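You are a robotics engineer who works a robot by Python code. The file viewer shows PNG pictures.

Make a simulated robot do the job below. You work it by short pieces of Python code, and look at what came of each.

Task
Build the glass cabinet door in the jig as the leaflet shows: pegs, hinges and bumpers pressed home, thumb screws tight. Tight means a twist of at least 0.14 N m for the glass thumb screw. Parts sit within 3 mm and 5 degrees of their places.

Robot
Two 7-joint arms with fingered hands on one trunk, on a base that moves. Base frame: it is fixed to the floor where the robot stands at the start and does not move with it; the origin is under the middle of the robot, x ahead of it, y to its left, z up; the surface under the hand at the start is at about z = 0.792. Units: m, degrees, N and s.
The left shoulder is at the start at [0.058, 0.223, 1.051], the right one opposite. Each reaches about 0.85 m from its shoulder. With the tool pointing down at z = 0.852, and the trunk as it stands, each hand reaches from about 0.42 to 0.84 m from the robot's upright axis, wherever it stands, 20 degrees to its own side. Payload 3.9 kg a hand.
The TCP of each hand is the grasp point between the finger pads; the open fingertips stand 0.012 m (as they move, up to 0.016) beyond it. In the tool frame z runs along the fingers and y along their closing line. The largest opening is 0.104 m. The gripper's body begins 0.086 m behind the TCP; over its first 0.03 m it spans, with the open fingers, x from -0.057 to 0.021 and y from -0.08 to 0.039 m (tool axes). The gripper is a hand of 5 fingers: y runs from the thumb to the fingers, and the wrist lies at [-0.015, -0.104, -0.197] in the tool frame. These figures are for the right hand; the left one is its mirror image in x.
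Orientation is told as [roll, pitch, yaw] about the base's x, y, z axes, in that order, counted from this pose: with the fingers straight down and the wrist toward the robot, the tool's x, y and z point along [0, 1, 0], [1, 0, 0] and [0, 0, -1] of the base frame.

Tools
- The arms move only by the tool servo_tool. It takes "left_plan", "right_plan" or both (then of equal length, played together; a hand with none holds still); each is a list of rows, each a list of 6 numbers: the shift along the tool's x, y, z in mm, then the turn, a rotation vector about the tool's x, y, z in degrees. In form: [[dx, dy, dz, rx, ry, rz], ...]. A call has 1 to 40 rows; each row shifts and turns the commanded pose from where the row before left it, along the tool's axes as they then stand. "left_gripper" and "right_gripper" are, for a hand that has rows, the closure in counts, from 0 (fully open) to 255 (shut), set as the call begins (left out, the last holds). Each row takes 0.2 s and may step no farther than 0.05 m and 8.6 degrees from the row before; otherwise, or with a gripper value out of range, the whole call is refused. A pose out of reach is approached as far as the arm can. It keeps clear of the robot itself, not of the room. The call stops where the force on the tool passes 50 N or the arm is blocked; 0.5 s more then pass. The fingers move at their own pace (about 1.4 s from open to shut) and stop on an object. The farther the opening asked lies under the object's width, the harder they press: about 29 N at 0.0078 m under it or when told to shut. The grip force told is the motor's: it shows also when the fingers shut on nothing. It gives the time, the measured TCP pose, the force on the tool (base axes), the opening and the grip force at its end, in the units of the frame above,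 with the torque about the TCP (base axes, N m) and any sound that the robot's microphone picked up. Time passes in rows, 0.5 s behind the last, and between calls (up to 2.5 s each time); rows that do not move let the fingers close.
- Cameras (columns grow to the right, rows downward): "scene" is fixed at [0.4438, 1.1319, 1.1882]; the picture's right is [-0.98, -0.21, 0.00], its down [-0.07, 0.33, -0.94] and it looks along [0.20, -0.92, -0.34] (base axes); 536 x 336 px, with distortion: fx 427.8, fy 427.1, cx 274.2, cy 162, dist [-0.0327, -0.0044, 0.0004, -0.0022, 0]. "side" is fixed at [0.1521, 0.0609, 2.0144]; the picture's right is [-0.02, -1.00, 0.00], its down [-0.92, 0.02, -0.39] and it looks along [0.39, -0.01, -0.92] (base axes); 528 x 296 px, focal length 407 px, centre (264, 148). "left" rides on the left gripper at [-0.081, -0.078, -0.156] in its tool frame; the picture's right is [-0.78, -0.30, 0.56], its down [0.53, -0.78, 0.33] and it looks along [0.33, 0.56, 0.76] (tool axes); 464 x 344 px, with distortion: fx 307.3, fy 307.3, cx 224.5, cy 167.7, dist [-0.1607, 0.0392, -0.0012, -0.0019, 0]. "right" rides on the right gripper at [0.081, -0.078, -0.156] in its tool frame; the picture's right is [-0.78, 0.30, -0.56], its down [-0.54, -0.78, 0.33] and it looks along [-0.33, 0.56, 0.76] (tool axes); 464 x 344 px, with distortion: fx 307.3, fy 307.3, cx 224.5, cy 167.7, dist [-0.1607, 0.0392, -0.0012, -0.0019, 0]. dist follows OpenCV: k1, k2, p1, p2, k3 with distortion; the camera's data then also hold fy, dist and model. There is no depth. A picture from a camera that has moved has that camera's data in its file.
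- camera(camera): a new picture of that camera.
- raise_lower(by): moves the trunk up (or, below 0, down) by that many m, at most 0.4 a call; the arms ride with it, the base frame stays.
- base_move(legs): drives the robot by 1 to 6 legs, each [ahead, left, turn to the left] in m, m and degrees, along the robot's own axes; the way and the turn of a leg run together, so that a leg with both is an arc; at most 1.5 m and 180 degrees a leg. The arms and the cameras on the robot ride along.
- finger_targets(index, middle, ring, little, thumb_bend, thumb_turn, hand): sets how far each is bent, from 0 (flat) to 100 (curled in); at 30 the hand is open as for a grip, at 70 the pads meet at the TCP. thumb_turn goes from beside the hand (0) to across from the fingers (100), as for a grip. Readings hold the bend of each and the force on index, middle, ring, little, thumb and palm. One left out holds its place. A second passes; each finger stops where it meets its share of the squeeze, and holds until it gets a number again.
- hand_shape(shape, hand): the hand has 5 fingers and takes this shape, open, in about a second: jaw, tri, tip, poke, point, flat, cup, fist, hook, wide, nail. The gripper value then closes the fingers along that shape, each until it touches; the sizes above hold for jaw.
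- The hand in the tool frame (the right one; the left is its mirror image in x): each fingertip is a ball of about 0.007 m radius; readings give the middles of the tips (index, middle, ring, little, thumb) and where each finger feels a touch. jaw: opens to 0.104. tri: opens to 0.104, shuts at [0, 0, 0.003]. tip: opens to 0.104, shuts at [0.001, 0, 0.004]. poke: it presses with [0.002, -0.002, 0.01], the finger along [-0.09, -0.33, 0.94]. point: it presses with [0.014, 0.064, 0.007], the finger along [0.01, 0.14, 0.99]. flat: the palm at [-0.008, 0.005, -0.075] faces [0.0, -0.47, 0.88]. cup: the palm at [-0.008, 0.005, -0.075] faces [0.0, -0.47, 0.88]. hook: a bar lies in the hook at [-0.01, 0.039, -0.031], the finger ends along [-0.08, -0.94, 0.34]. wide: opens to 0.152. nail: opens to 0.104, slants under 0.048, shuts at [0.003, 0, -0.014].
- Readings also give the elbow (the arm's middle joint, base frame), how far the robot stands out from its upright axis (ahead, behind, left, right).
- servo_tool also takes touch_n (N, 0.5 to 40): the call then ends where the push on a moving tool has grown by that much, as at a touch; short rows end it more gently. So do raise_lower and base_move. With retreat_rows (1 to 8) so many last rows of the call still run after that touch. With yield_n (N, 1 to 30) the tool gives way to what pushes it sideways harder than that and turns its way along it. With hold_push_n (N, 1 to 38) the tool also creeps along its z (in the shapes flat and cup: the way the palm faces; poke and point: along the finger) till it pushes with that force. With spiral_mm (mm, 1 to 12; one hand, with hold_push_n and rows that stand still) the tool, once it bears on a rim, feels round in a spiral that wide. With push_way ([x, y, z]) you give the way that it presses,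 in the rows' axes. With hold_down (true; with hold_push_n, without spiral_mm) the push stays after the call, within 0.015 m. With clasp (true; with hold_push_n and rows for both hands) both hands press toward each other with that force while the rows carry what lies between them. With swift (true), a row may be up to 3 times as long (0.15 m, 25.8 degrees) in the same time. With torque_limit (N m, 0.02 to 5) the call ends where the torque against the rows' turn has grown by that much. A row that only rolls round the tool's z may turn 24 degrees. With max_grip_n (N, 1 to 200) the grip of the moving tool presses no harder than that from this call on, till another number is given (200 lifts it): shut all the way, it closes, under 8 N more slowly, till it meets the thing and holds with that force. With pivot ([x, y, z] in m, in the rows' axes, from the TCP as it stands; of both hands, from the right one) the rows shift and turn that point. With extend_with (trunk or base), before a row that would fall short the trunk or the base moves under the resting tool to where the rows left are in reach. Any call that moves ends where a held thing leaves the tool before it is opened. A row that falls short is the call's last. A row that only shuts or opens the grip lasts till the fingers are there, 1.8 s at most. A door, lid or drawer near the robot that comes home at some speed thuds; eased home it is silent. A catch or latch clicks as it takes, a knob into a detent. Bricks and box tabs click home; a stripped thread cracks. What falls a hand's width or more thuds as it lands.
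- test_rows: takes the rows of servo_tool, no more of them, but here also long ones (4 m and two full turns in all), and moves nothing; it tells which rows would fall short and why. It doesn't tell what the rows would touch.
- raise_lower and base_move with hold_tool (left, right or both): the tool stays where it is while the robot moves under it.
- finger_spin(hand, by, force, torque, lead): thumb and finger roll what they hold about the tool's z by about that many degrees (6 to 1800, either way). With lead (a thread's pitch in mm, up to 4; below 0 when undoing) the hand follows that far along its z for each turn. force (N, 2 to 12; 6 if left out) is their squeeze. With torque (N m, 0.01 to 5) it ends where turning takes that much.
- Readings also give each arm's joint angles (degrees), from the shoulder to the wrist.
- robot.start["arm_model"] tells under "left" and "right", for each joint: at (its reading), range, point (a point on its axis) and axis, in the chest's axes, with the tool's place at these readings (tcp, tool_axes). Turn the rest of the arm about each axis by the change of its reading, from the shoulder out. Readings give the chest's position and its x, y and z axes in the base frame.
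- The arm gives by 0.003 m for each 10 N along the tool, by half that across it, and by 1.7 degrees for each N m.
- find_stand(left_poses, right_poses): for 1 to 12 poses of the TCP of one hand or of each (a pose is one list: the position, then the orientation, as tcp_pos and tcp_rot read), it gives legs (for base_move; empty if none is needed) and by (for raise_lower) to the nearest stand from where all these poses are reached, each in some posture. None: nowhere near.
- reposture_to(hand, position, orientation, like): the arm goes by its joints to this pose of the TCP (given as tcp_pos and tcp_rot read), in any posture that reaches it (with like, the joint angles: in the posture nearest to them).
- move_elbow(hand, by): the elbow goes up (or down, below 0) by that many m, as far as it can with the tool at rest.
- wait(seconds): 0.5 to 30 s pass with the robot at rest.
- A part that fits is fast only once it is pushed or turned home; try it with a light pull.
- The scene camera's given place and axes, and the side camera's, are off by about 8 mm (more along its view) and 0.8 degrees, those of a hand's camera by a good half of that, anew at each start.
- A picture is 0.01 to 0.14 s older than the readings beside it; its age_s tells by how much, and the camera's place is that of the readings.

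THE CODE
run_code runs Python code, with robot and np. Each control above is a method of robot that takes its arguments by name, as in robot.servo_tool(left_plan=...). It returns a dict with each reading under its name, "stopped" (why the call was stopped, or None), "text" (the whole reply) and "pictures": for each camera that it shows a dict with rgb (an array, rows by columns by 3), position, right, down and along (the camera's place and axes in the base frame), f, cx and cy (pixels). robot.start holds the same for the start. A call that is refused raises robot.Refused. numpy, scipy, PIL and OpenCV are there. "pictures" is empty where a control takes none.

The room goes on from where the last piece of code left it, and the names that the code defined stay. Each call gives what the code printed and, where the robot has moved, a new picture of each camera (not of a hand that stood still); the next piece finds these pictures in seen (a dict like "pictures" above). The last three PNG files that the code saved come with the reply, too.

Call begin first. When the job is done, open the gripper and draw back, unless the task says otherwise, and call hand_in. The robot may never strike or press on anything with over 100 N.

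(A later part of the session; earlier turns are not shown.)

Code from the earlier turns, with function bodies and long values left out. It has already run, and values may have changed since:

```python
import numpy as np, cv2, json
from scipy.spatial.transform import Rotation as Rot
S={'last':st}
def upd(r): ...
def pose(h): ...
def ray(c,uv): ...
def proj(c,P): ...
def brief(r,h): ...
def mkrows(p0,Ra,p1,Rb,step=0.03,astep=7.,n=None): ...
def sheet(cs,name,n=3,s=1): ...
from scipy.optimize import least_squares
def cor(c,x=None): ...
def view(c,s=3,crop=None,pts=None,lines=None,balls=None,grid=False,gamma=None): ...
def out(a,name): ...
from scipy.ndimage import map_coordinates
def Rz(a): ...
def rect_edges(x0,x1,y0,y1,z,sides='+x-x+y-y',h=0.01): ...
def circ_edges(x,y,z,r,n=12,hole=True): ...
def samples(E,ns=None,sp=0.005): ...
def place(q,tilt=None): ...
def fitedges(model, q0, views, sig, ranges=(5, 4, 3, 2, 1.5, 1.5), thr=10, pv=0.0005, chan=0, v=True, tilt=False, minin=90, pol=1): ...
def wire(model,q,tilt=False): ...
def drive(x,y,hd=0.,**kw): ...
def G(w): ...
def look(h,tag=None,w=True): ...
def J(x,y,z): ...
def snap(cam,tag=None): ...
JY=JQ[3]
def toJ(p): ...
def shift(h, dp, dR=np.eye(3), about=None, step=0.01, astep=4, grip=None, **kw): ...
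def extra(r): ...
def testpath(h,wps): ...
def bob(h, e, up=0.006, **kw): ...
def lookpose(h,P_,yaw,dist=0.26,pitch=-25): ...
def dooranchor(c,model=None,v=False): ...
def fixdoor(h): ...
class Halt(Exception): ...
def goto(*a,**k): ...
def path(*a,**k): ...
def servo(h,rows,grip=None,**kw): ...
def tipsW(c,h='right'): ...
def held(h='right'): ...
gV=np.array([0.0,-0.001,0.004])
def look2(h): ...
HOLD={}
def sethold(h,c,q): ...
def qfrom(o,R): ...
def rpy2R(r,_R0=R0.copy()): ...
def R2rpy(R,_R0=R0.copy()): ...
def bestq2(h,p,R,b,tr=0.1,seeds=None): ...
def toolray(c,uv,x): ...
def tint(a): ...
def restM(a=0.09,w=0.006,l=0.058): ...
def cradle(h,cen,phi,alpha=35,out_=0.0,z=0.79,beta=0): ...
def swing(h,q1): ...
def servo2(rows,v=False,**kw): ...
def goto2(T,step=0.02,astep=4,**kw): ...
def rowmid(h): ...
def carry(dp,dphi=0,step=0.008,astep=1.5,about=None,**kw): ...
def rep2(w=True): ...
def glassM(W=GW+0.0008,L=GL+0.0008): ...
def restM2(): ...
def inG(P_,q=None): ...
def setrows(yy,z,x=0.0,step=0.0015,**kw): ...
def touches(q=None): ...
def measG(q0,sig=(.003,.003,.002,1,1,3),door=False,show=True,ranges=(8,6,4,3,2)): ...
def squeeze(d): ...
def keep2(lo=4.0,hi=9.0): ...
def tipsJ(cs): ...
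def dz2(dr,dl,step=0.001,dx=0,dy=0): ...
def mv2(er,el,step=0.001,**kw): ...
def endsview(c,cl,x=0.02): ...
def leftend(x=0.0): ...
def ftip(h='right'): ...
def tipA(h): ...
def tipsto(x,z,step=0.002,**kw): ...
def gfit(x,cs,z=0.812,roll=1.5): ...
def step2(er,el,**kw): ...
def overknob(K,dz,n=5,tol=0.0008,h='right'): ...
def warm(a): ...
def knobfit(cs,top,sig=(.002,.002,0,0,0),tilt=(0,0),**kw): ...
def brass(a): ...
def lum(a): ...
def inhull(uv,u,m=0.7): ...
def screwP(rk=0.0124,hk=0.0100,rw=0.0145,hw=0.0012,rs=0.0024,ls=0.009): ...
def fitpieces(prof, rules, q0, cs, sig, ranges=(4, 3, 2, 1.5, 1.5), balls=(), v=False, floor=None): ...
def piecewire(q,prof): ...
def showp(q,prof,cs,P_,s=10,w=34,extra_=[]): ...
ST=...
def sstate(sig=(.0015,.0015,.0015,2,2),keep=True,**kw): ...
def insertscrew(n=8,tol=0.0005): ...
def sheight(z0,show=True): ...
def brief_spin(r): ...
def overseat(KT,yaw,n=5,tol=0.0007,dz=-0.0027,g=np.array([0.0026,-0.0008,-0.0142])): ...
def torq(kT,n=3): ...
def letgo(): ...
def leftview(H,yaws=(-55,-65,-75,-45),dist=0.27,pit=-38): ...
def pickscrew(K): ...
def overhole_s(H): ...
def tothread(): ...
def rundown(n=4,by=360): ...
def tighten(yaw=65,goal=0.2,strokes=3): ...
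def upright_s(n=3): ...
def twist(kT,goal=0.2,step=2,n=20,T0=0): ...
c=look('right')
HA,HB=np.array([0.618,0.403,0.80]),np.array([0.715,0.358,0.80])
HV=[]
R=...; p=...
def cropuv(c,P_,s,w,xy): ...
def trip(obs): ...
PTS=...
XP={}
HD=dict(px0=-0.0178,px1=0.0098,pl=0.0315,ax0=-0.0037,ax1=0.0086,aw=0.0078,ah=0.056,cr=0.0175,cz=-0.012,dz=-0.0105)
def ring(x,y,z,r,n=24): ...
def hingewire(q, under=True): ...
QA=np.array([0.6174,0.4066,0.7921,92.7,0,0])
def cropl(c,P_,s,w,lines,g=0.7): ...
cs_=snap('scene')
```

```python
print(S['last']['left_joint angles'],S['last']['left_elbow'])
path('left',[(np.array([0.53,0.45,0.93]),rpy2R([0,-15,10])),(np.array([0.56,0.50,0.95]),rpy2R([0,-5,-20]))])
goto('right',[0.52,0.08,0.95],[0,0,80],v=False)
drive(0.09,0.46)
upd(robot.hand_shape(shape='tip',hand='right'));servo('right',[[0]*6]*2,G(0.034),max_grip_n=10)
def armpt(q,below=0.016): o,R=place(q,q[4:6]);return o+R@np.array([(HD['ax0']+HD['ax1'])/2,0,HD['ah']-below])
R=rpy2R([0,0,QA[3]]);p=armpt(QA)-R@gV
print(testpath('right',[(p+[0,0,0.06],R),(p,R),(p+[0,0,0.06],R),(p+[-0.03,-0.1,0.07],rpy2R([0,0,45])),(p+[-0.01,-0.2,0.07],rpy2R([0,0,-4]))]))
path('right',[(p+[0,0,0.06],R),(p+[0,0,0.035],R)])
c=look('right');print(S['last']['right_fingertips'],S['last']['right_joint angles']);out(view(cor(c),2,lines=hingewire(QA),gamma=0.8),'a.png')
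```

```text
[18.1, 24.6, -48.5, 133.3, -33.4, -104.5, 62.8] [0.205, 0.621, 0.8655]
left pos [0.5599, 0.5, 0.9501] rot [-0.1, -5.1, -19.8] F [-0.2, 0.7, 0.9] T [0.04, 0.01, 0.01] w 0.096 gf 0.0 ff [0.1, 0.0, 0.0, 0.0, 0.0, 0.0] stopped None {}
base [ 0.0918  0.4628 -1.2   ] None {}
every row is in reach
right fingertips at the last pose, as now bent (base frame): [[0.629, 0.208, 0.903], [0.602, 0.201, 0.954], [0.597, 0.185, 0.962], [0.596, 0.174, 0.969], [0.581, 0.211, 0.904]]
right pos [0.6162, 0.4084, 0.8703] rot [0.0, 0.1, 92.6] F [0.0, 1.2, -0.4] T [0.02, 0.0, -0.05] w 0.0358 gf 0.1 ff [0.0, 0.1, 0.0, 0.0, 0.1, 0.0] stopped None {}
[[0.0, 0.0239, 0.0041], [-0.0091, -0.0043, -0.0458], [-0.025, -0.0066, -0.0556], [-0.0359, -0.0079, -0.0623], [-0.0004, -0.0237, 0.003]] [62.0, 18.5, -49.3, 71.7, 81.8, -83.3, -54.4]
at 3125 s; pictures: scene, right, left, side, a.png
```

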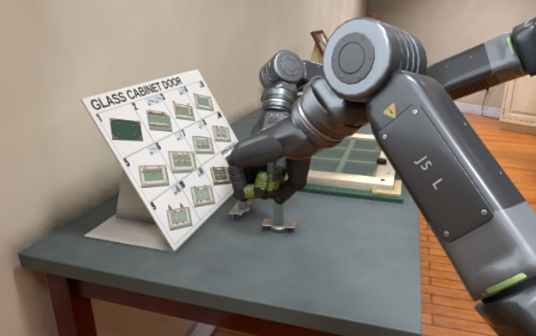

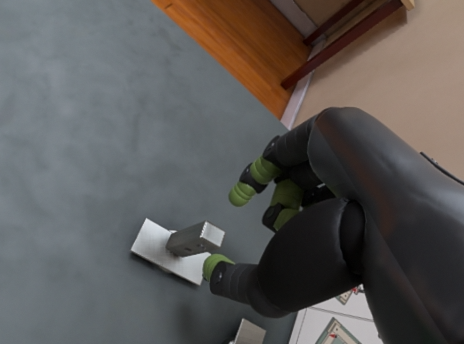

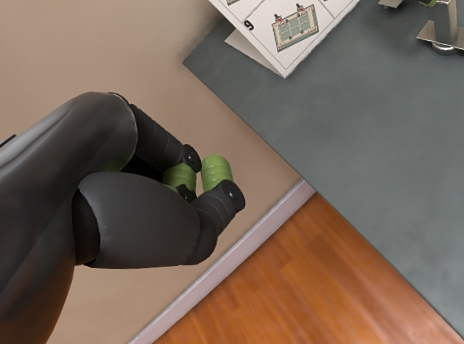

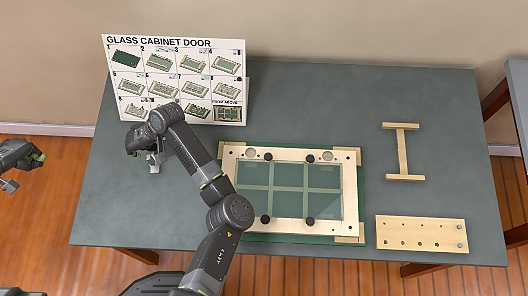

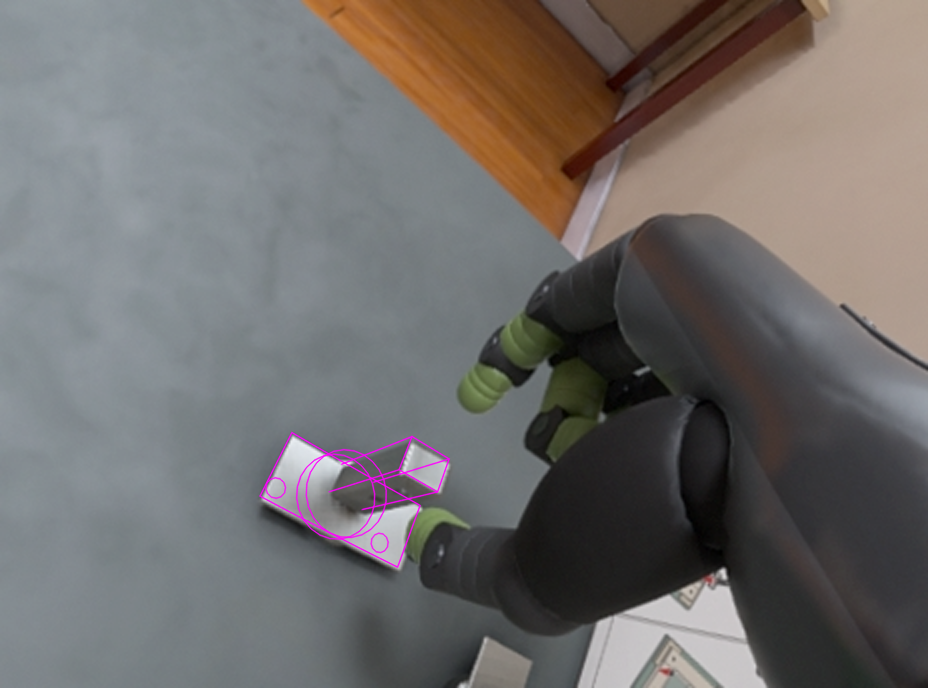

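```python
def hingeE():
    d=HD;E=rect_edges(d['px0'],d['px1'],-d['pl'],d['pl'],0)+rect_edges(d['ax0'],d['ax1'],-d['aw'],d['aw'],d['ah'])
    return E
def boxhit(o_,D,lo,hi):
    with np.errstate(divide='ignore',invalid='ignore'):
        t0=(np.array(lo)-o_)/D;t1=(np.array(hi)-o_)/D
    a=np.nanmax(np.minimum(t0,t1),1);b=np.nanmin(np.maximum(t0,t1),1);return (a<b)&(a<0.995)&(b>0)
def hingesamples(cam):
    # points, image-side normals and tangents in the hinge frame, seen from cam (hinge frame)
    d=HD;P_,N,T,_,_=samples(hingeE(),sp=0.002);P_,N,T=[list(x) for x in(P_,N,T)];cx=(d['ax0']+d['ax1'])/2
    cs=[np.array([x,y]) for x in(d['ax0'],d['ax1']) for y in(-d['aw'],d['aw'])];v=np.array([cx,0])-cam[:2];v/=np.linalg.norm(v);u=np.array([-v[1],v[0]]);an=[(k-cam[:2])@u/((k-cam[:2])@v) for k in cs]
    for k,s in((int(np.argmax(an)),1),(int(np.argmin(an)),-1)):
        for z in np.arange(0.004,d['ah']-0.002,0.002): P_.append(np.r_[cs[k],z]);N.append(np.r_[u*s,0]);T.append([0,0,1.])
    P_,N,T=map(np.array,(P_,N,T));ok=~boxhit(cam,P_+N*0.0012-cam,[d['ax0'],-d['aw'],0],[d['ax1'],d['aw'],d['ah']])|(P_[:,2]>0.001)
    return P_[ok],N[ok],T[ok]
def fithinge(q0,cs,sig=(.002,.002,.001,2,2,2),ranges=(5,4,3,2,1.5),thr=10,balls=(),v=False):
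    q0=np.array(q0,float);sig=np.array(sig,float);fr=np.where(sig>0)[0];q=q0.copy();cs=[cor(c) for c in cs]
    A=[np.asarray(c['rgb']).astype(float) for c in cs]
    for rg_ in ranges:
        ob=[];o,R=place(q,q[4:6])
        for c,a in zip(cs,A):
            Pl,N,T=hingesamples(R.T@(c['position']-o));W=o+Pl@R.T;uv=proj(c,W);t=proj(c,W+T@R.T*0.001)-uv;t/=np.linalg.norm(t,axis=1,keepdims=True)+1e-9;n=np.c_[t[:,1],-t[:,0]]
            s=np.arange(-rg_-2,rg_+2.01,0.25)
            pr=np.stack([sum(map_coordinates(a[...,ch],[uv[:,1,None]+s*n[:,1,None]+k*t[:,1,None],uv[:,0,None]+s*n[:,0,None]+k*t[:,0,None]],order=1,mode='nearest') for k in(-.8,0,.8))/3 for ch in range(3)],-1)
            pr=np.minimum(pr,190);g=np.linalg.norm(pr[:,:-6]-pr[:,6:],axis=2)/1.73;sc=s[3:-3];k=np.argmax(np.where(np.abs(sc)<=rg_,g*(1-0.4*(sc/rg_)**2),-1e9),1);gm=g[np.arange(len(k)),k]
            grn=((pr[...,1]-pr[...,2]>35)&(pr[...,1]-pr[...,0]>10))[:,np.abs(s)<2.5].any(1)
            ok=(gm>thr)&(np.abs(sc[k])<rg_-0.1)&~grn&(uv[:,0]>5)&(uv[:,0]<459)&(uv[:,1]>5)&(uv[:,1]<339)
            for bp,br in balls:
                if np.linalg.norm(bp-c['position'])<np.linalg.norm(o+R@[0,0,0.04]-c['position'])+0.004: ok&=np.linalg.norm(uv-proj(c,bp),axis=1)>c['f']*br/np.linalg.norm(bp-c['position'])
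            wt=np.clip(g-0.5*gm[:,None],0,None)*(np.abs(sc-sc[k][:,None])<1.3);dd=(wt*sc).sum(1)/(wt.sum(1)+1e-9)
            ob.append((Pl[ok],(uv+dd[:,None]*n)[ok],n[ok]))
        def f(x):
            qq=q0.copy();qq[fr]=q0[fr]+x*sig[fr];o,R=place(qq,qq[4:6])
            e=np.concatenate([((proj(c,o+Pl@R.T)-u)*n).sum(1) if len(Pl) else [] for c,(Pl,u,n) in zip(cs,ob)])/0.5
            return np.r_[np.sign(e)*np.sqrt(np.log1p(e*e)),x*2]
        x=least_squares(f,(q-q0)[fr]/sig[fr],max_nfev=15).x;q=q0.copy();q[fr]=q0[fr]+x*sig[fr]
    if v: print('hinge',q.round(4),[len(o_[0]) for o_ in ob],'med',np.median(np.abs(f(x)[:-len(x)])*.5).round(2))
    return q
def overhinge(q,n=5,below=0.016):
    for i in range(n+1):
        c=look('right');q=fithinge(q,[c],(.002,.002,0,2,0,0),balls=[(t_,0.011) for t_ in tipsW(c)]);e=armpt(q,below)-(c['tp']+c['tR']@gV);ey=(q[3]-R2rpy(c['tR'])[2]+45)%90-45;print('  off',(c['tR'].T@e*1000).round(1),'yaw %.1f'%ey)
        if (i>0 and np.abs(e[:2]).max()<0.0009+0.0001*i and abs(e[2])<0.002) or i==n: return c,q
        if i==0 and abs(ey)>0.7: shift('right',[0,0,0],dR=Rz(ey))
        r=bob('right',e*(1 if i==0 else 0.7),up=0.004,**({'touch_n':2} if i==0 else {}))
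        if r['stopped']: raise Halt(r['stopped'])
c,q=overhinge(QA)
im=cropl(c,q[:3]+[0,0,0.025],6,55,hingewire(q,False))
r=servo('right',[[0]*6],255,max_grip_n=10);r=upd(robot.wait(seconds=0.8));brief(r,'right');print(r['right_touch'])
c=look('right');q=fithinge(q,[c],(.001,.001,.0003,2,1,1),balls=[(t_,0.011) for t_ in tipsW(c)],v=True);sethold('right',c,q)
out(np.hstack([im,cropl(c,q[:3]+[0,0,0.025],6,55,hingewire(q,False))]),'a.png')
```

```text
off [-1.5  1.2 35.4] yaw 0.2
  off [0.3 0.6 1.5] yaw 0.6
right pos [0.6196, 0.4089, 0.8374] rot [-0.2, 0.0, 92.6] F [0.7, -0.4, -0.2] T [0.01, -0.02, 0.01] w 0.0127 gf 10.5 ff [8.5, 0.0, 0.1, 0.1, 8.4, 0.0] stopped None {}
[[0.0011, 0.0069, 0.003], None, None, None, [0.0, -0.0069, 0.0031]]
hinge [ 0.6198  0.407   0.7922 93.7298  0.065   1.1353] [89] med 0.25
at 3131 s; pictures: scene, right, side, a.png
```

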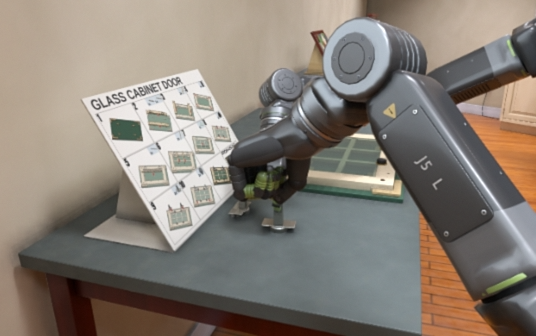

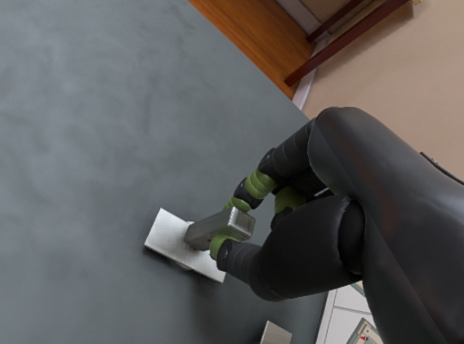

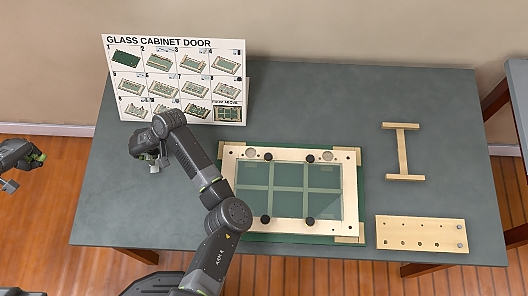

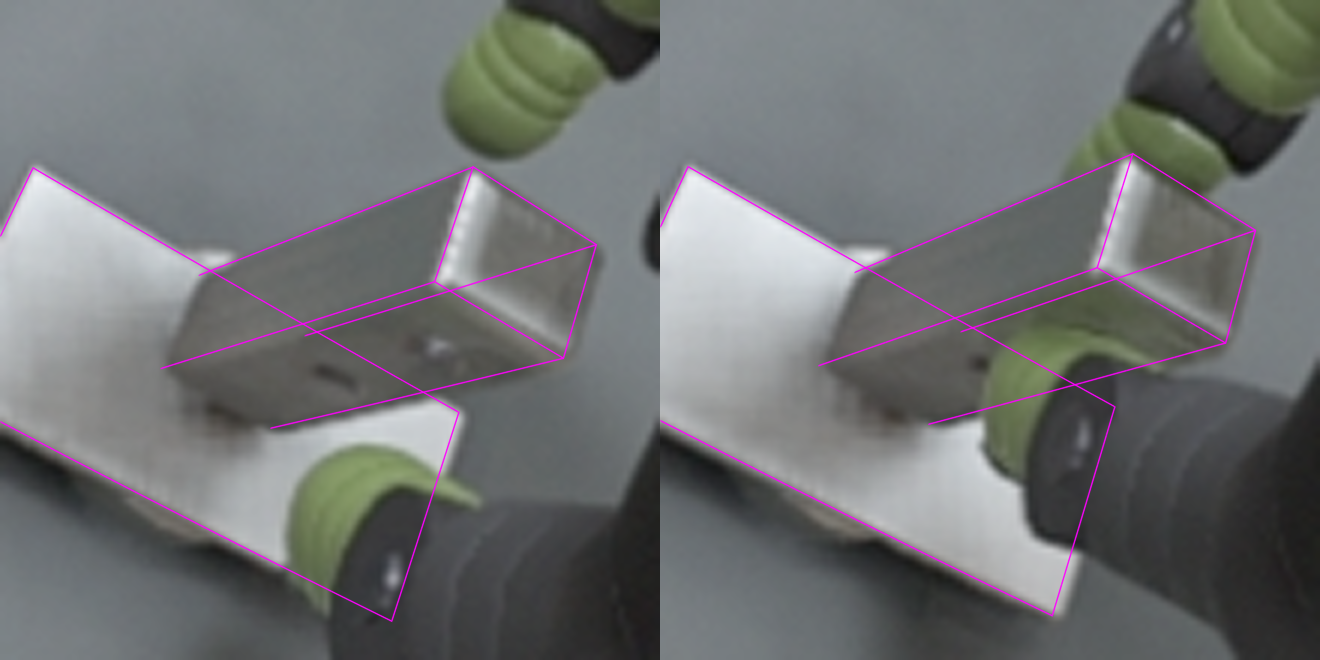

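```python
shift('right',[0,0,0.015],step=0.003);r=shift('right',[0,0,0.065],step=0.012);brief(r,'right');print(upd(robot.wait(seconds=0.5))['right_mean force'])
p=pose('right')[0]
path('right',[(p+[-0.03,-0.08,0],rpy2R([0,0,45])),(p+[-0.01,-0.17,0],rpy2R([0,0,-5]))],step=0.012,astep=3)
assert held()
drive(0.07,0.0)
CH=[J(0.1135,-0.1215,0.812),J(0.1135,0.1215,0.812)];H=CH[0]
for yaw in(-95,-85,-75):
    p,Rl=lookpose('left',H+[0,0,0.01],yaw,0.28,-36);print(yaw,p.round(3),testpath('left',[(np.r_[p[:2],0.92],Rl),(p+[0,0,0.005],Rl)])[:80])
print(S['last']['left_joint angles'],S['last']['left_elbow'],S['last']['right_joint angles'],pose('right')[0])
```

```text
right pos [0.6201, 0.4109, 0.915] rot [-0.3, 0.0, 92.6] F [-0.3, 0.1, -0.8] T [-0.03, -0.01, 0.01] w 0.0127 gf 10.1 ff [8.4, 0.0, 0.1, 0.0, 8.2, 0.1] stopped None {}
[-0.08, 0.05, -0.97]
right pos [0.6082, 0.2386, 0.9158] rot [-0.2, 0.2, -5.0] F [-0.5, 0.3, -0.5] T [0.01, -0.03, -0.01] w 0.0127 gf 9.8 ff [8.4, 0.0, 0.0, 0.0, 8.3, 0.0] stopped None {}
base [ 0.0677  0.0095 -1.3   ] None {}
-95 [ 0.721 -0.042  0.866] left hand would fall short: row 10, 11, 12 (row 10: the arm is stretched; short 
-85 [ 0.701 -0.027  0.866] every row is in reach
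left fingertips at the last pose, as now bent (base frame)
-75 [ 0.679 -0.015  0.866] every row is in reach
left fingertips at the last pose, as now bent (base frame)
[33.9, 39.0, -14.2, 121.8, 45.2, -91.5, 16.9] [0.2525, 0.4308, 0.9454] [50.8, 39.8, -41.3, 110.1, 35.0, -91.7, 47.1] [ 0.5895 -0.2138  0.9168]
at 3145 s; pictures: scene, right, left, side
```

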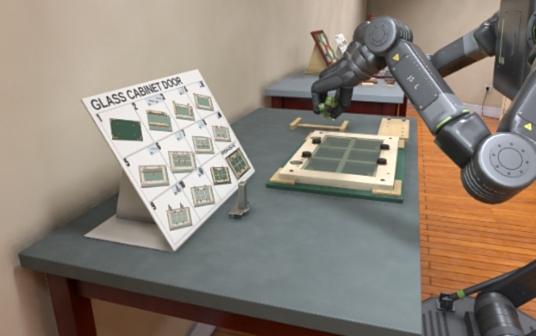

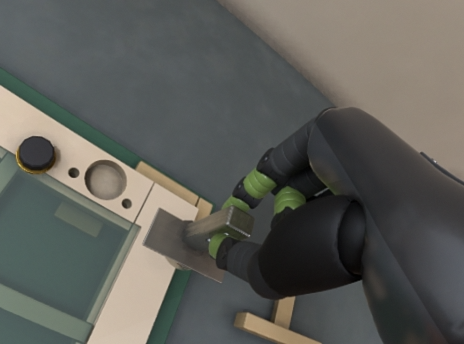

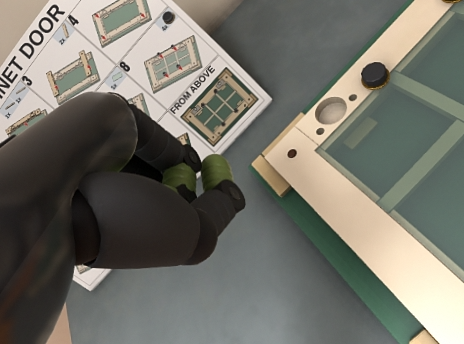

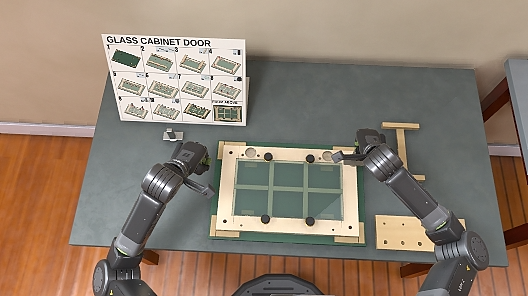

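```python
p,Rl=lookpose('left',H+[0,0,0.015],-85,0.28,-33);path('left',[(np.array([0.60,0.08,0.93]),rpy2R([0,-20,-60])),(np.r_[p[:2],0.91],Rl),(p,Rl)])
cl=fixdoor('left')
def cupM(): return circ_edges(0,0,0,0.0178,24)+circ_edges(-0.0095,0.025,0,0.0045,12)+circ_edges(-0.0095,-0.025,0,0.0045,12)
hl=fitedges(cupM,np.r_[H,JY],[cl['id']],[.002,.002,0,0],pv=1e-6)
def toolforhinge(q):
    o1,R1=place(q,q[4:6]);Rt=R1@HOLD['right'][1].T;return o1-Rt@HOLD['right'][0],Rt
pt,Rt=toolforhinge(np.r_[H[:2],0.812+0.012+0.040,JY,0,0]);print(R2rpy(Rt))
path('right',[(pt,Rt)],step=0.012)
c=look('right');dooranchor(c);hr=fitedges(cupM,np.r_[H,JY],[c['id']],[.002,.002,0,0],pv=1e-6)
print((toJ(hl[:3])*1000).round(1),(toJ(hr[:3])*1000).round(1))
out(np.hstack([cropl(c,H,6,50,wire(cupM,hr)),cropl(cl,H,6,50,wire(cupM,hl))]),'b.png')
def hstate(sig=(.0015,.0015,.001,1.5,1.5,1.5),keep=True,v=False):
    c,cl=look2('right');cl['position']=cl['position']+ST['dl'];q0=qfrom(c['tp']+c['tR']@HOLD['right'][0],c['tR']@HOLD['right'][1])
    q=fithinge(q0,[c,cl],sig,balls=[(t_,0.011) for t_ in tipsW(c)],v=v);o,R=place(q,q[4:6]);foot=o+R@[0,0,HD['cz']]
    if keep: sethold('right',c,q)
    print('  cup foot-hole',(Rz(-JY)@(foot-ST['hp'])*1000).round(1),'yaw %.1f'%(q[3]-JY),'tilt',q[4:6].round(1),'F',(Rz(-JY)@S['last']['right_mean force']).round(1))
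    L=hingewire(q)+wire(cupM,np.r_[ST['hp'],JY]);ST['q']=q;ST['cs']=(c,cl)
    return q,foot,np.hstack([cropl(c,o+[0,0,0.01],6,55,L),cropl(cl,o+[0,0,0.01],6,55,L),cropl(cl,o+[0,0,0.01],6,55,[])])
ST['hp']=hr[:3].copy();ST['dl']=hr[:3]-hl[:3]
shift('right',[0,0,-0.028],step=0.005)
q,foot,im=hstate(v=True);out(im,'a.png')
```

```text
left pos [0.7013, -0.0306, 0.8765] rot [-0.2, -33.1, -85.1] F [-0.4, -0.3, 0.3] T [-0.02, -0.01, -0.01] w 0.096 gf 0.0 ff [0.1, 0.1, 0.0, 0.1, 0.0, 0.1] stopped None {}
fit [ 0.623  -0.1469  0.812  -4.021 ] n [43] med 0.12 offs [0.]
[-0.2016 -1.1882 -5.1531]
right pos [0.6247, -0.1482, 0.9112] rot [0.0, -1.1, -4.8] F [1.1, 0.6, -0.7] T [-0.03, 0.04, -0.02] w 0.0122 gf 10.0 ff [7.9, 0.1, 0.1, 0.1, 7.9, 0.0] stopped None {}
fit [ 0.6228 -0.1471  0.812  -4.021 ] n [35] med 0.14 offs [0.]
[ 113.6 -121.5  812. ] [ 113.5 -121.7  812. ]
hinge [ 0.6227 -0.1466  0.8392 -3.9673 -0.6974 -0.2465] [76, 101] med 0.44
  cup foot-hole [-0.1  0.3 15.2] yaw 0.1 tilt [-0.7 -0.2] F [ 0.1  0.2 -0.6]
at 3156 s; pictures: scene, right, left, side, b.png, a.png
```

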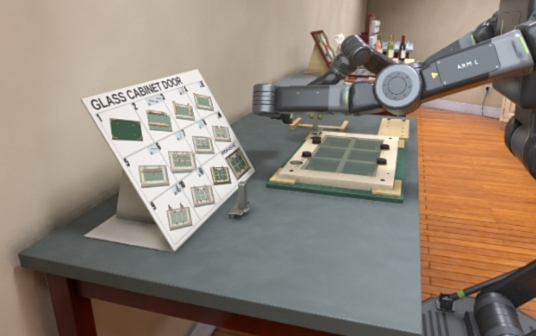

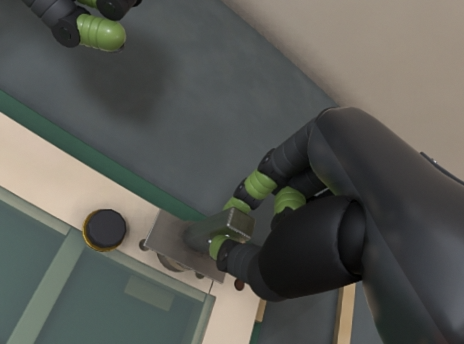

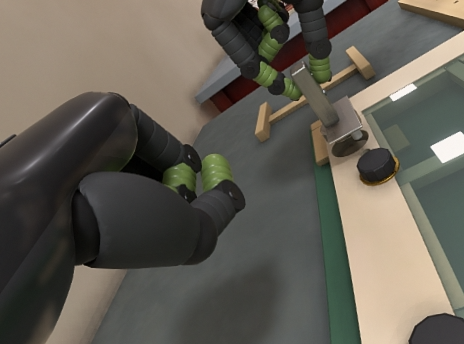

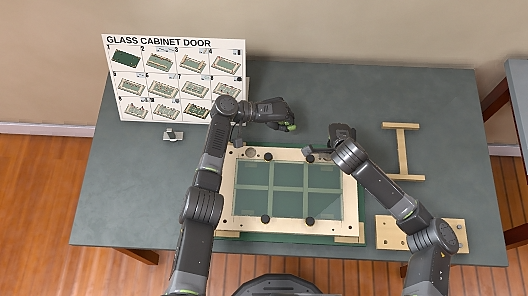

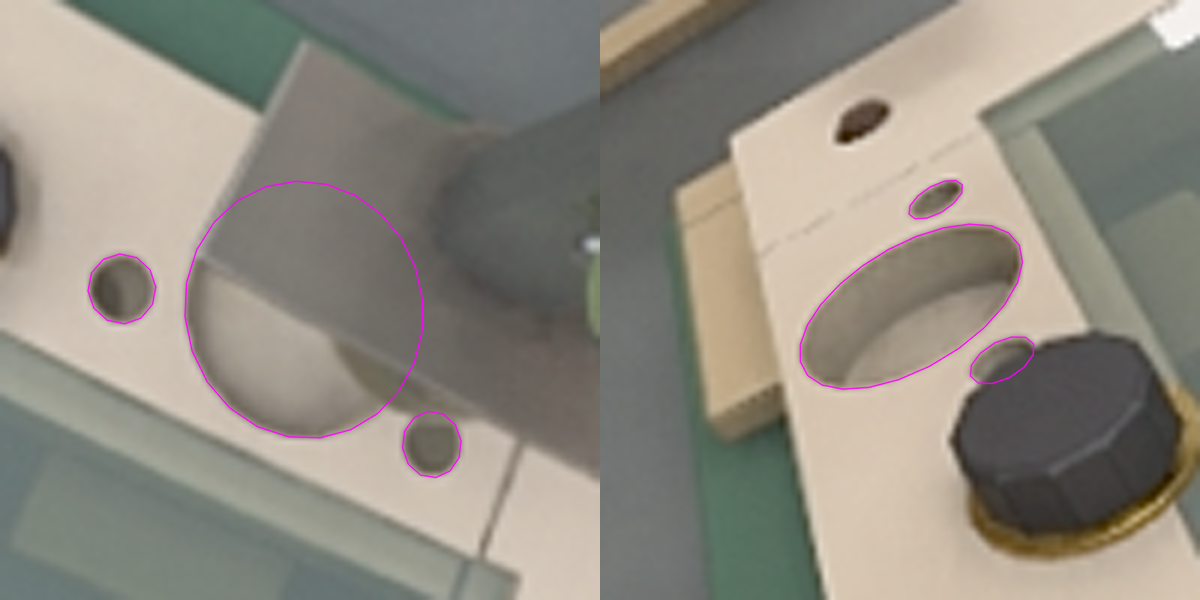

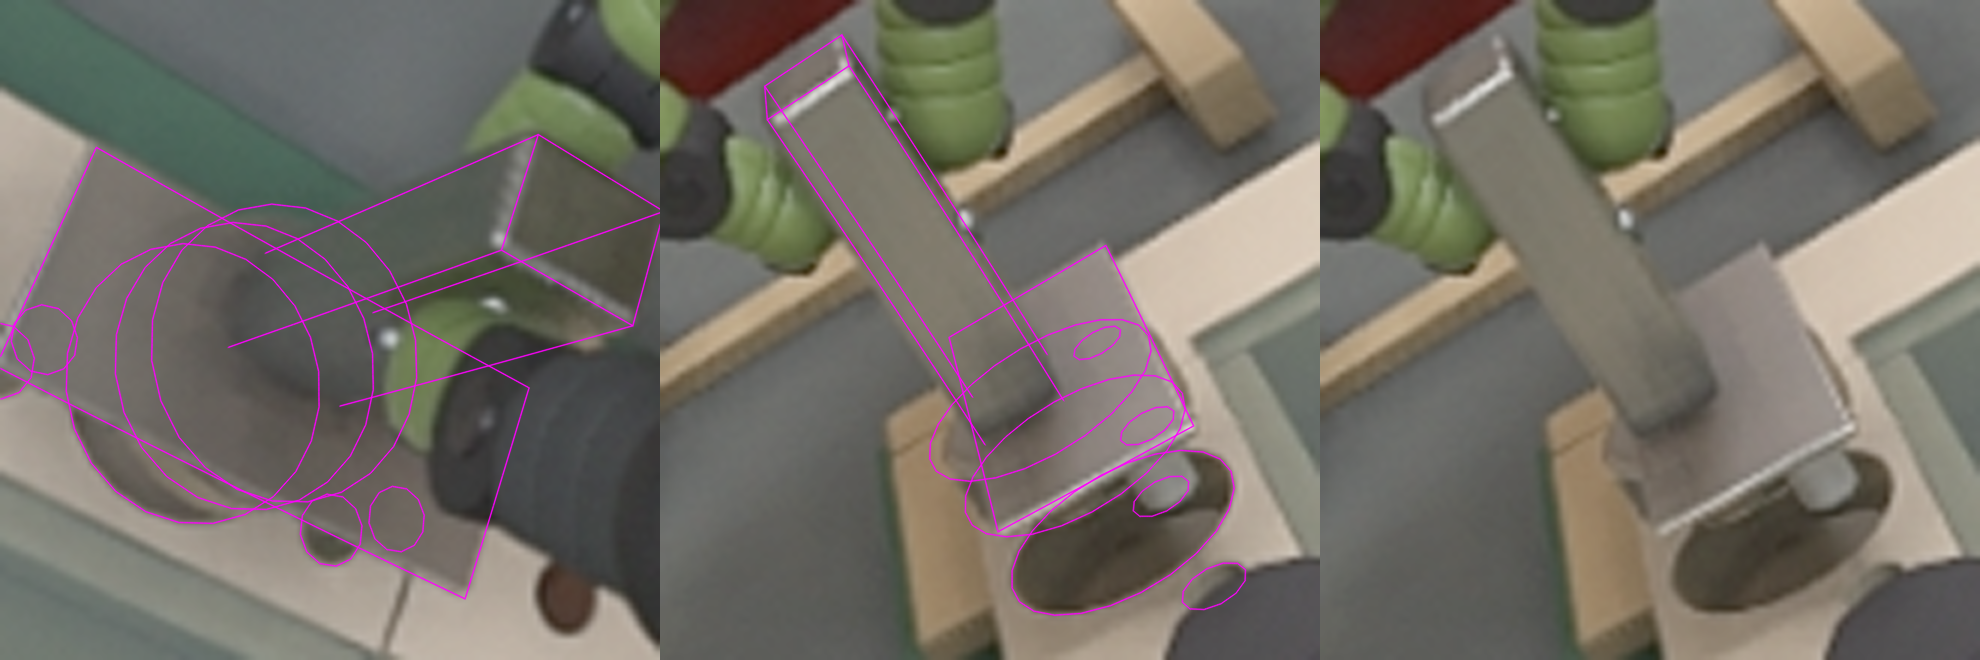

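```python
sh=0.0017
for k in('px0','px1','ax0','ax1'): HD[k]+=sh
HOLD['right']=(HOLD['right'][0]-HOLD['right'][1]@[sh,0,0],HOLD['right'][1])
QA2=QA.copy();QA2[:3]-=Rz(QA[3])@[sh,0,0]
q,foot,im=hstate(v=True);c,cl=ST['cs']
out(np.hstack([cropl(cl,q[:3]-[0,0,0.005],12,32,hingewire(q)),cropl(cl,q[:3]-[0,0,0.005],12,32,[])]),'a.png')
sheet([cropl(c_,QA[:3]-[0,0,0.004],7,42,hingewire(QA2)) for c_ in HV],'b.png',3)
```

```text
hinge [ 0.6213 -0.1464  0.8393 -4.7037 -1.1377 -0.1167] [74, 105] med 0.41
  cup foot-hole [-1.5  0.3 15.3] yaw -0.7 tilt [-1.1 -0.1] F [ 0.2 -0.  -0.8]
at 3156 s; pictures: scene, side, a.png, b.png
```

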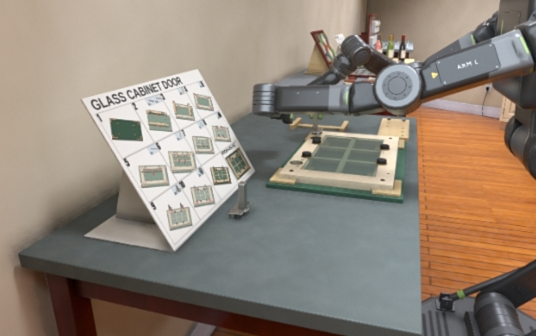

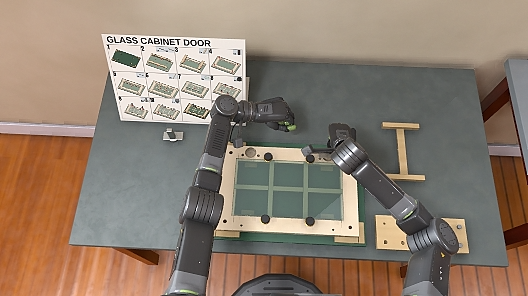

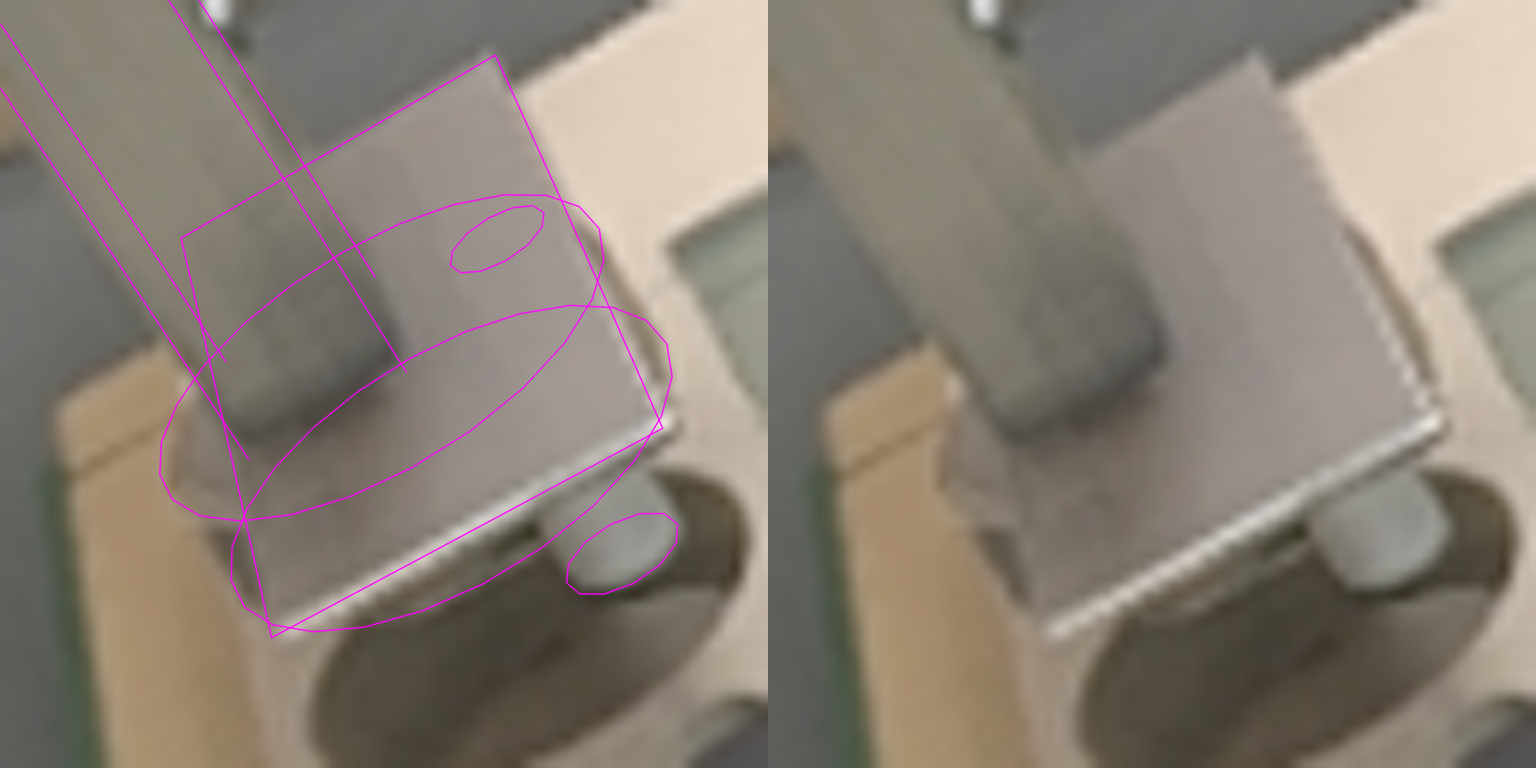

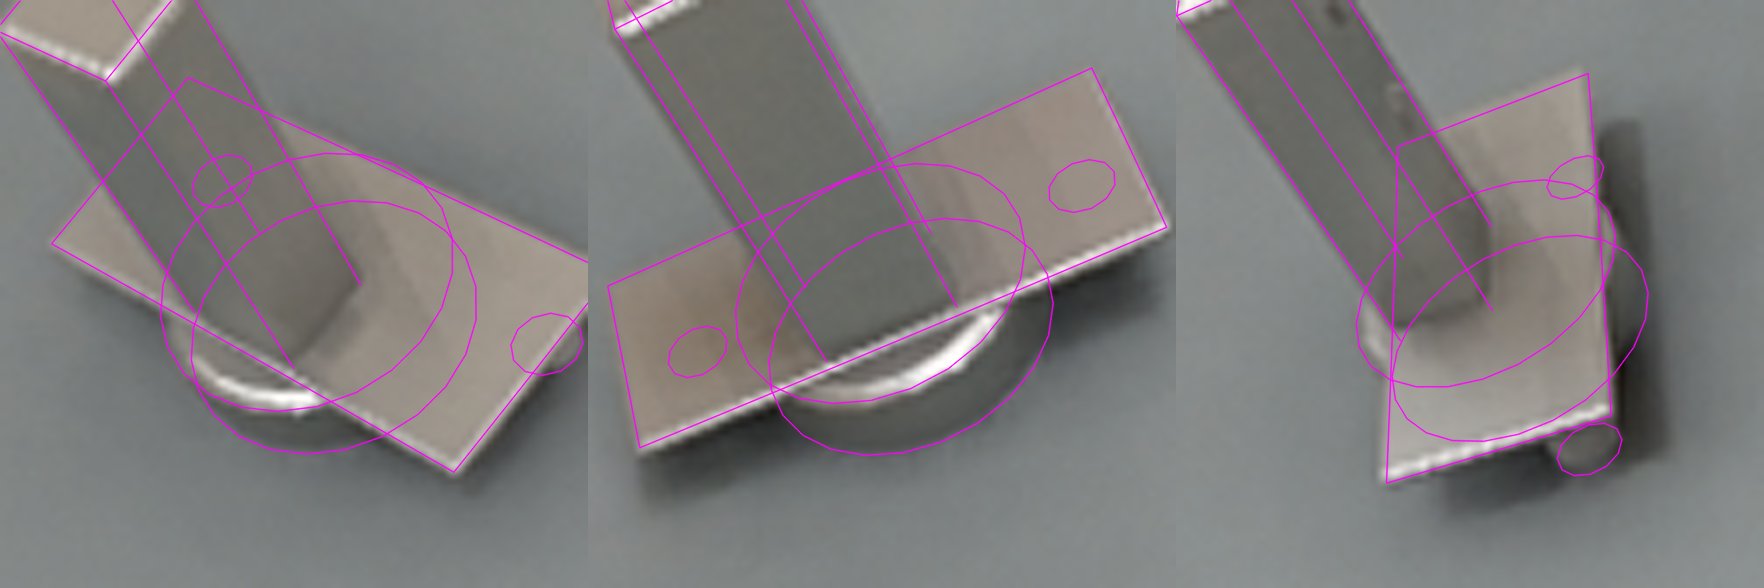

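```python
def alignhinge(n=7,tol=0.0006,hgt=0.002):
    for i in range(n+1):
        q,foot,im=hstate();e=ST['hp']+[0,0,hgt]-foot;o,R=place(q,q[4:6]);rv=Rot.from_matrix(Rz(JY)@R.T).as_rotvec(degrees=True)
        if (np.linalg.norm(e[:2])<tol+0.00005*i and abs(e[2])<0.0012 and abs(rv[2])<0.7 and np.abs(rv[:2]).max()<1.5) or i==n: return q,foot,im
        g=1 if i==0 else 0.7;rv=np.where(np.abs(rv)>0.5,rv,0);dR=Rot.from_rotvec(rv*g,degrees=True).as_matrix();p,Rt=pose('right');u=max(0.004+e[2],0) if e[2]>-0.004 else 0
        p1=foot+dR@(p-foot)+[e[0]*g,e[1]*g,u];dn=e[2]-u
        r=servo('right',mkrows(p,Rt,p1,dR@Rt,0.006,3)+mkrows(p1,dR@Rt,p1+[0,0,dn],dR@Rt,0.0025 if dn>-0.01 else 0.004))
q,foot,im=alignhinge()
r=shift('right',[0,0,-0.011],step=0.001,touch_n=2.5);print(r['stopped'] and 'touch',r['right_force'],extra(r))
q,foot,im=hstate(sig=(.002,.002,.002,2,3,3));out(im,'a.png')
```

```text
cup foot-hole [-1.5  0.5 15.4] yaw -0.7 tilt [-1.6 -0.5] F [ 0.1 -0.1 -0.4]
  cup foot-hole [-0.8 -0.5  2.4] yaw 0.1 tilt [-0.5 -0.9] F [ 0.1 -0.2 -0.9]
  cup foot-hole [-0.1  0.   1.4] yaw -0.5 tilt [-0.2 -0. ] F [-0.2  0.1 -0.7]
None [-0.6, 0.3, -1.1] {}
  cup foot-hole [-0.3  0.3 -8.7] yaw -0.6 tilt [0.1 0.1] F [-0.2  0.  -0.6]
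at 3163 s; pictures: scene, right, side, a.png
```

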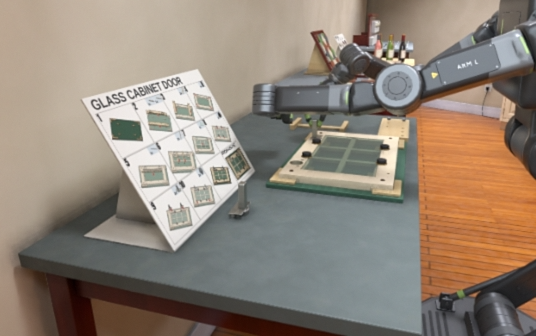

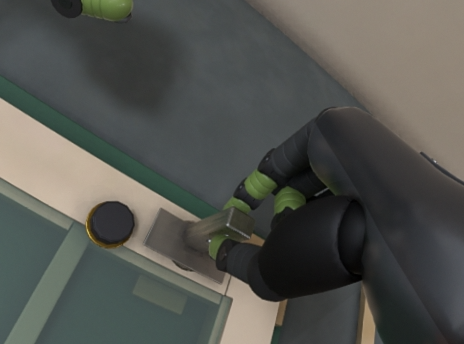

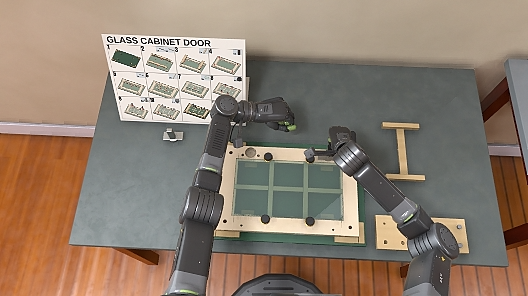

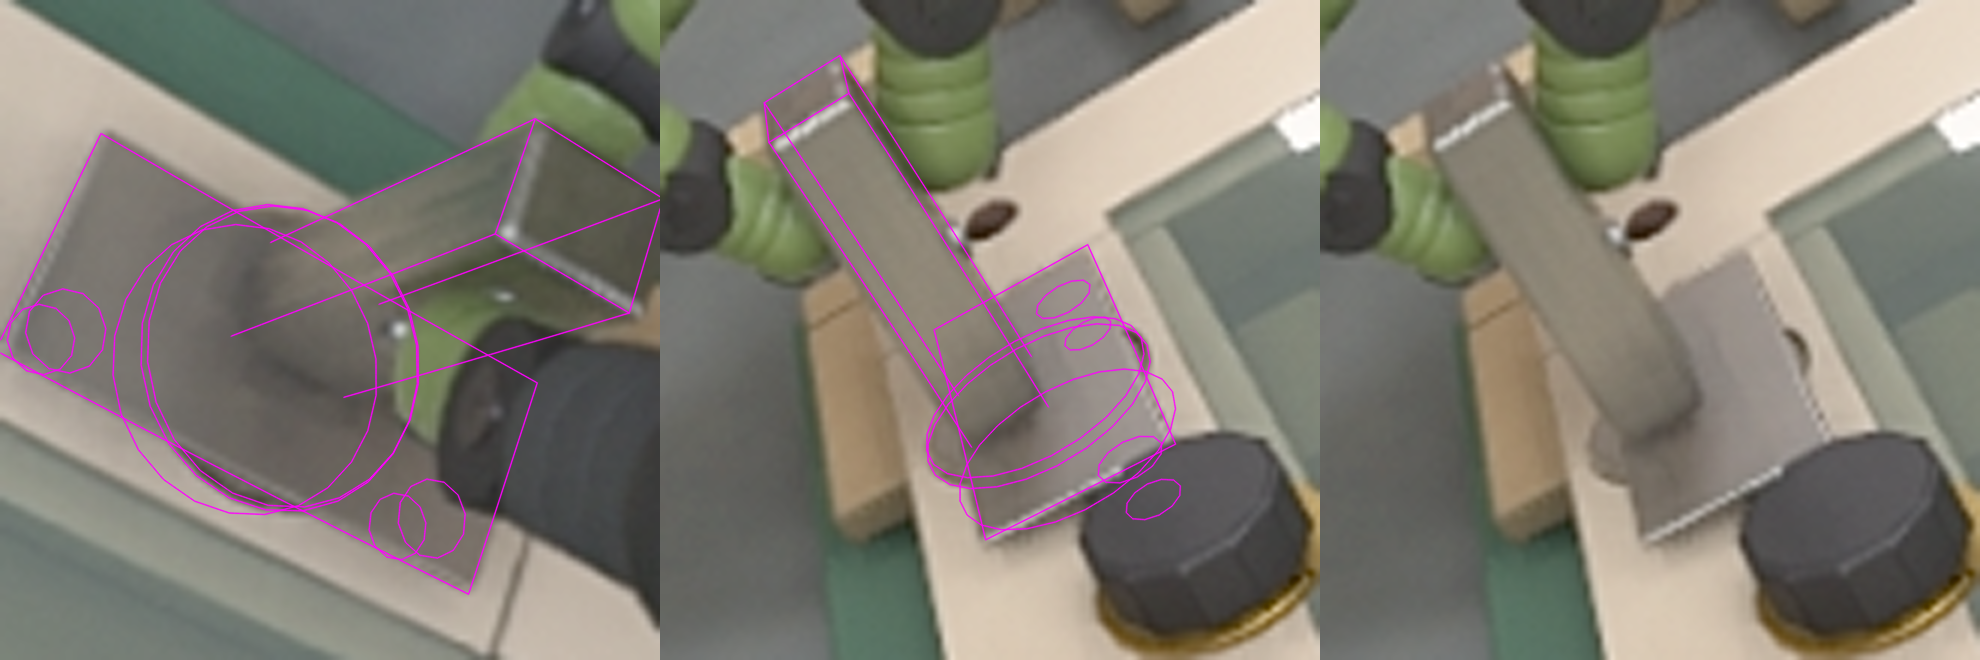

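```python
for k in range(6):
    r=shift('right',[0,0,-0.001],step=0.0005);ex_=extra(r);q,foot,im=hstate(sig=(.002,.002,.002,2,3,3))
    if ex_: print(ex_)
    if S['last']['right_mean force'][2]>4: break
out(im,'a.png');print('plate top over stile',(q[2]-0.812)*1000)
```

```text
cup foot-hole [-0.4 -0.2 -9.6] yaw -0.5 tilt [-0.7 -0.2] F [ 0.3 -0.   1.2]
  cup foot-hole [-0.3 -0.1 -9.9] yaw -0.5 tilt [-0.6 -0.1] F [-0.4 -0.5  2.1]
  cup foot-hole [-0.3  0.1 -9.7] yaw -0.4 tilt [-0.4 -0.1] F [-1.1 -0.7  2.9]
  cup foot-hole [-0.3  0.1 -9.3] yaw -0.4 tilt [-0.6 -0.1] F [-0.3 -0.6  4.2]
plate top over stile 2.7212504710055763
at 3169 s; pictures: scene, side, a.png
```

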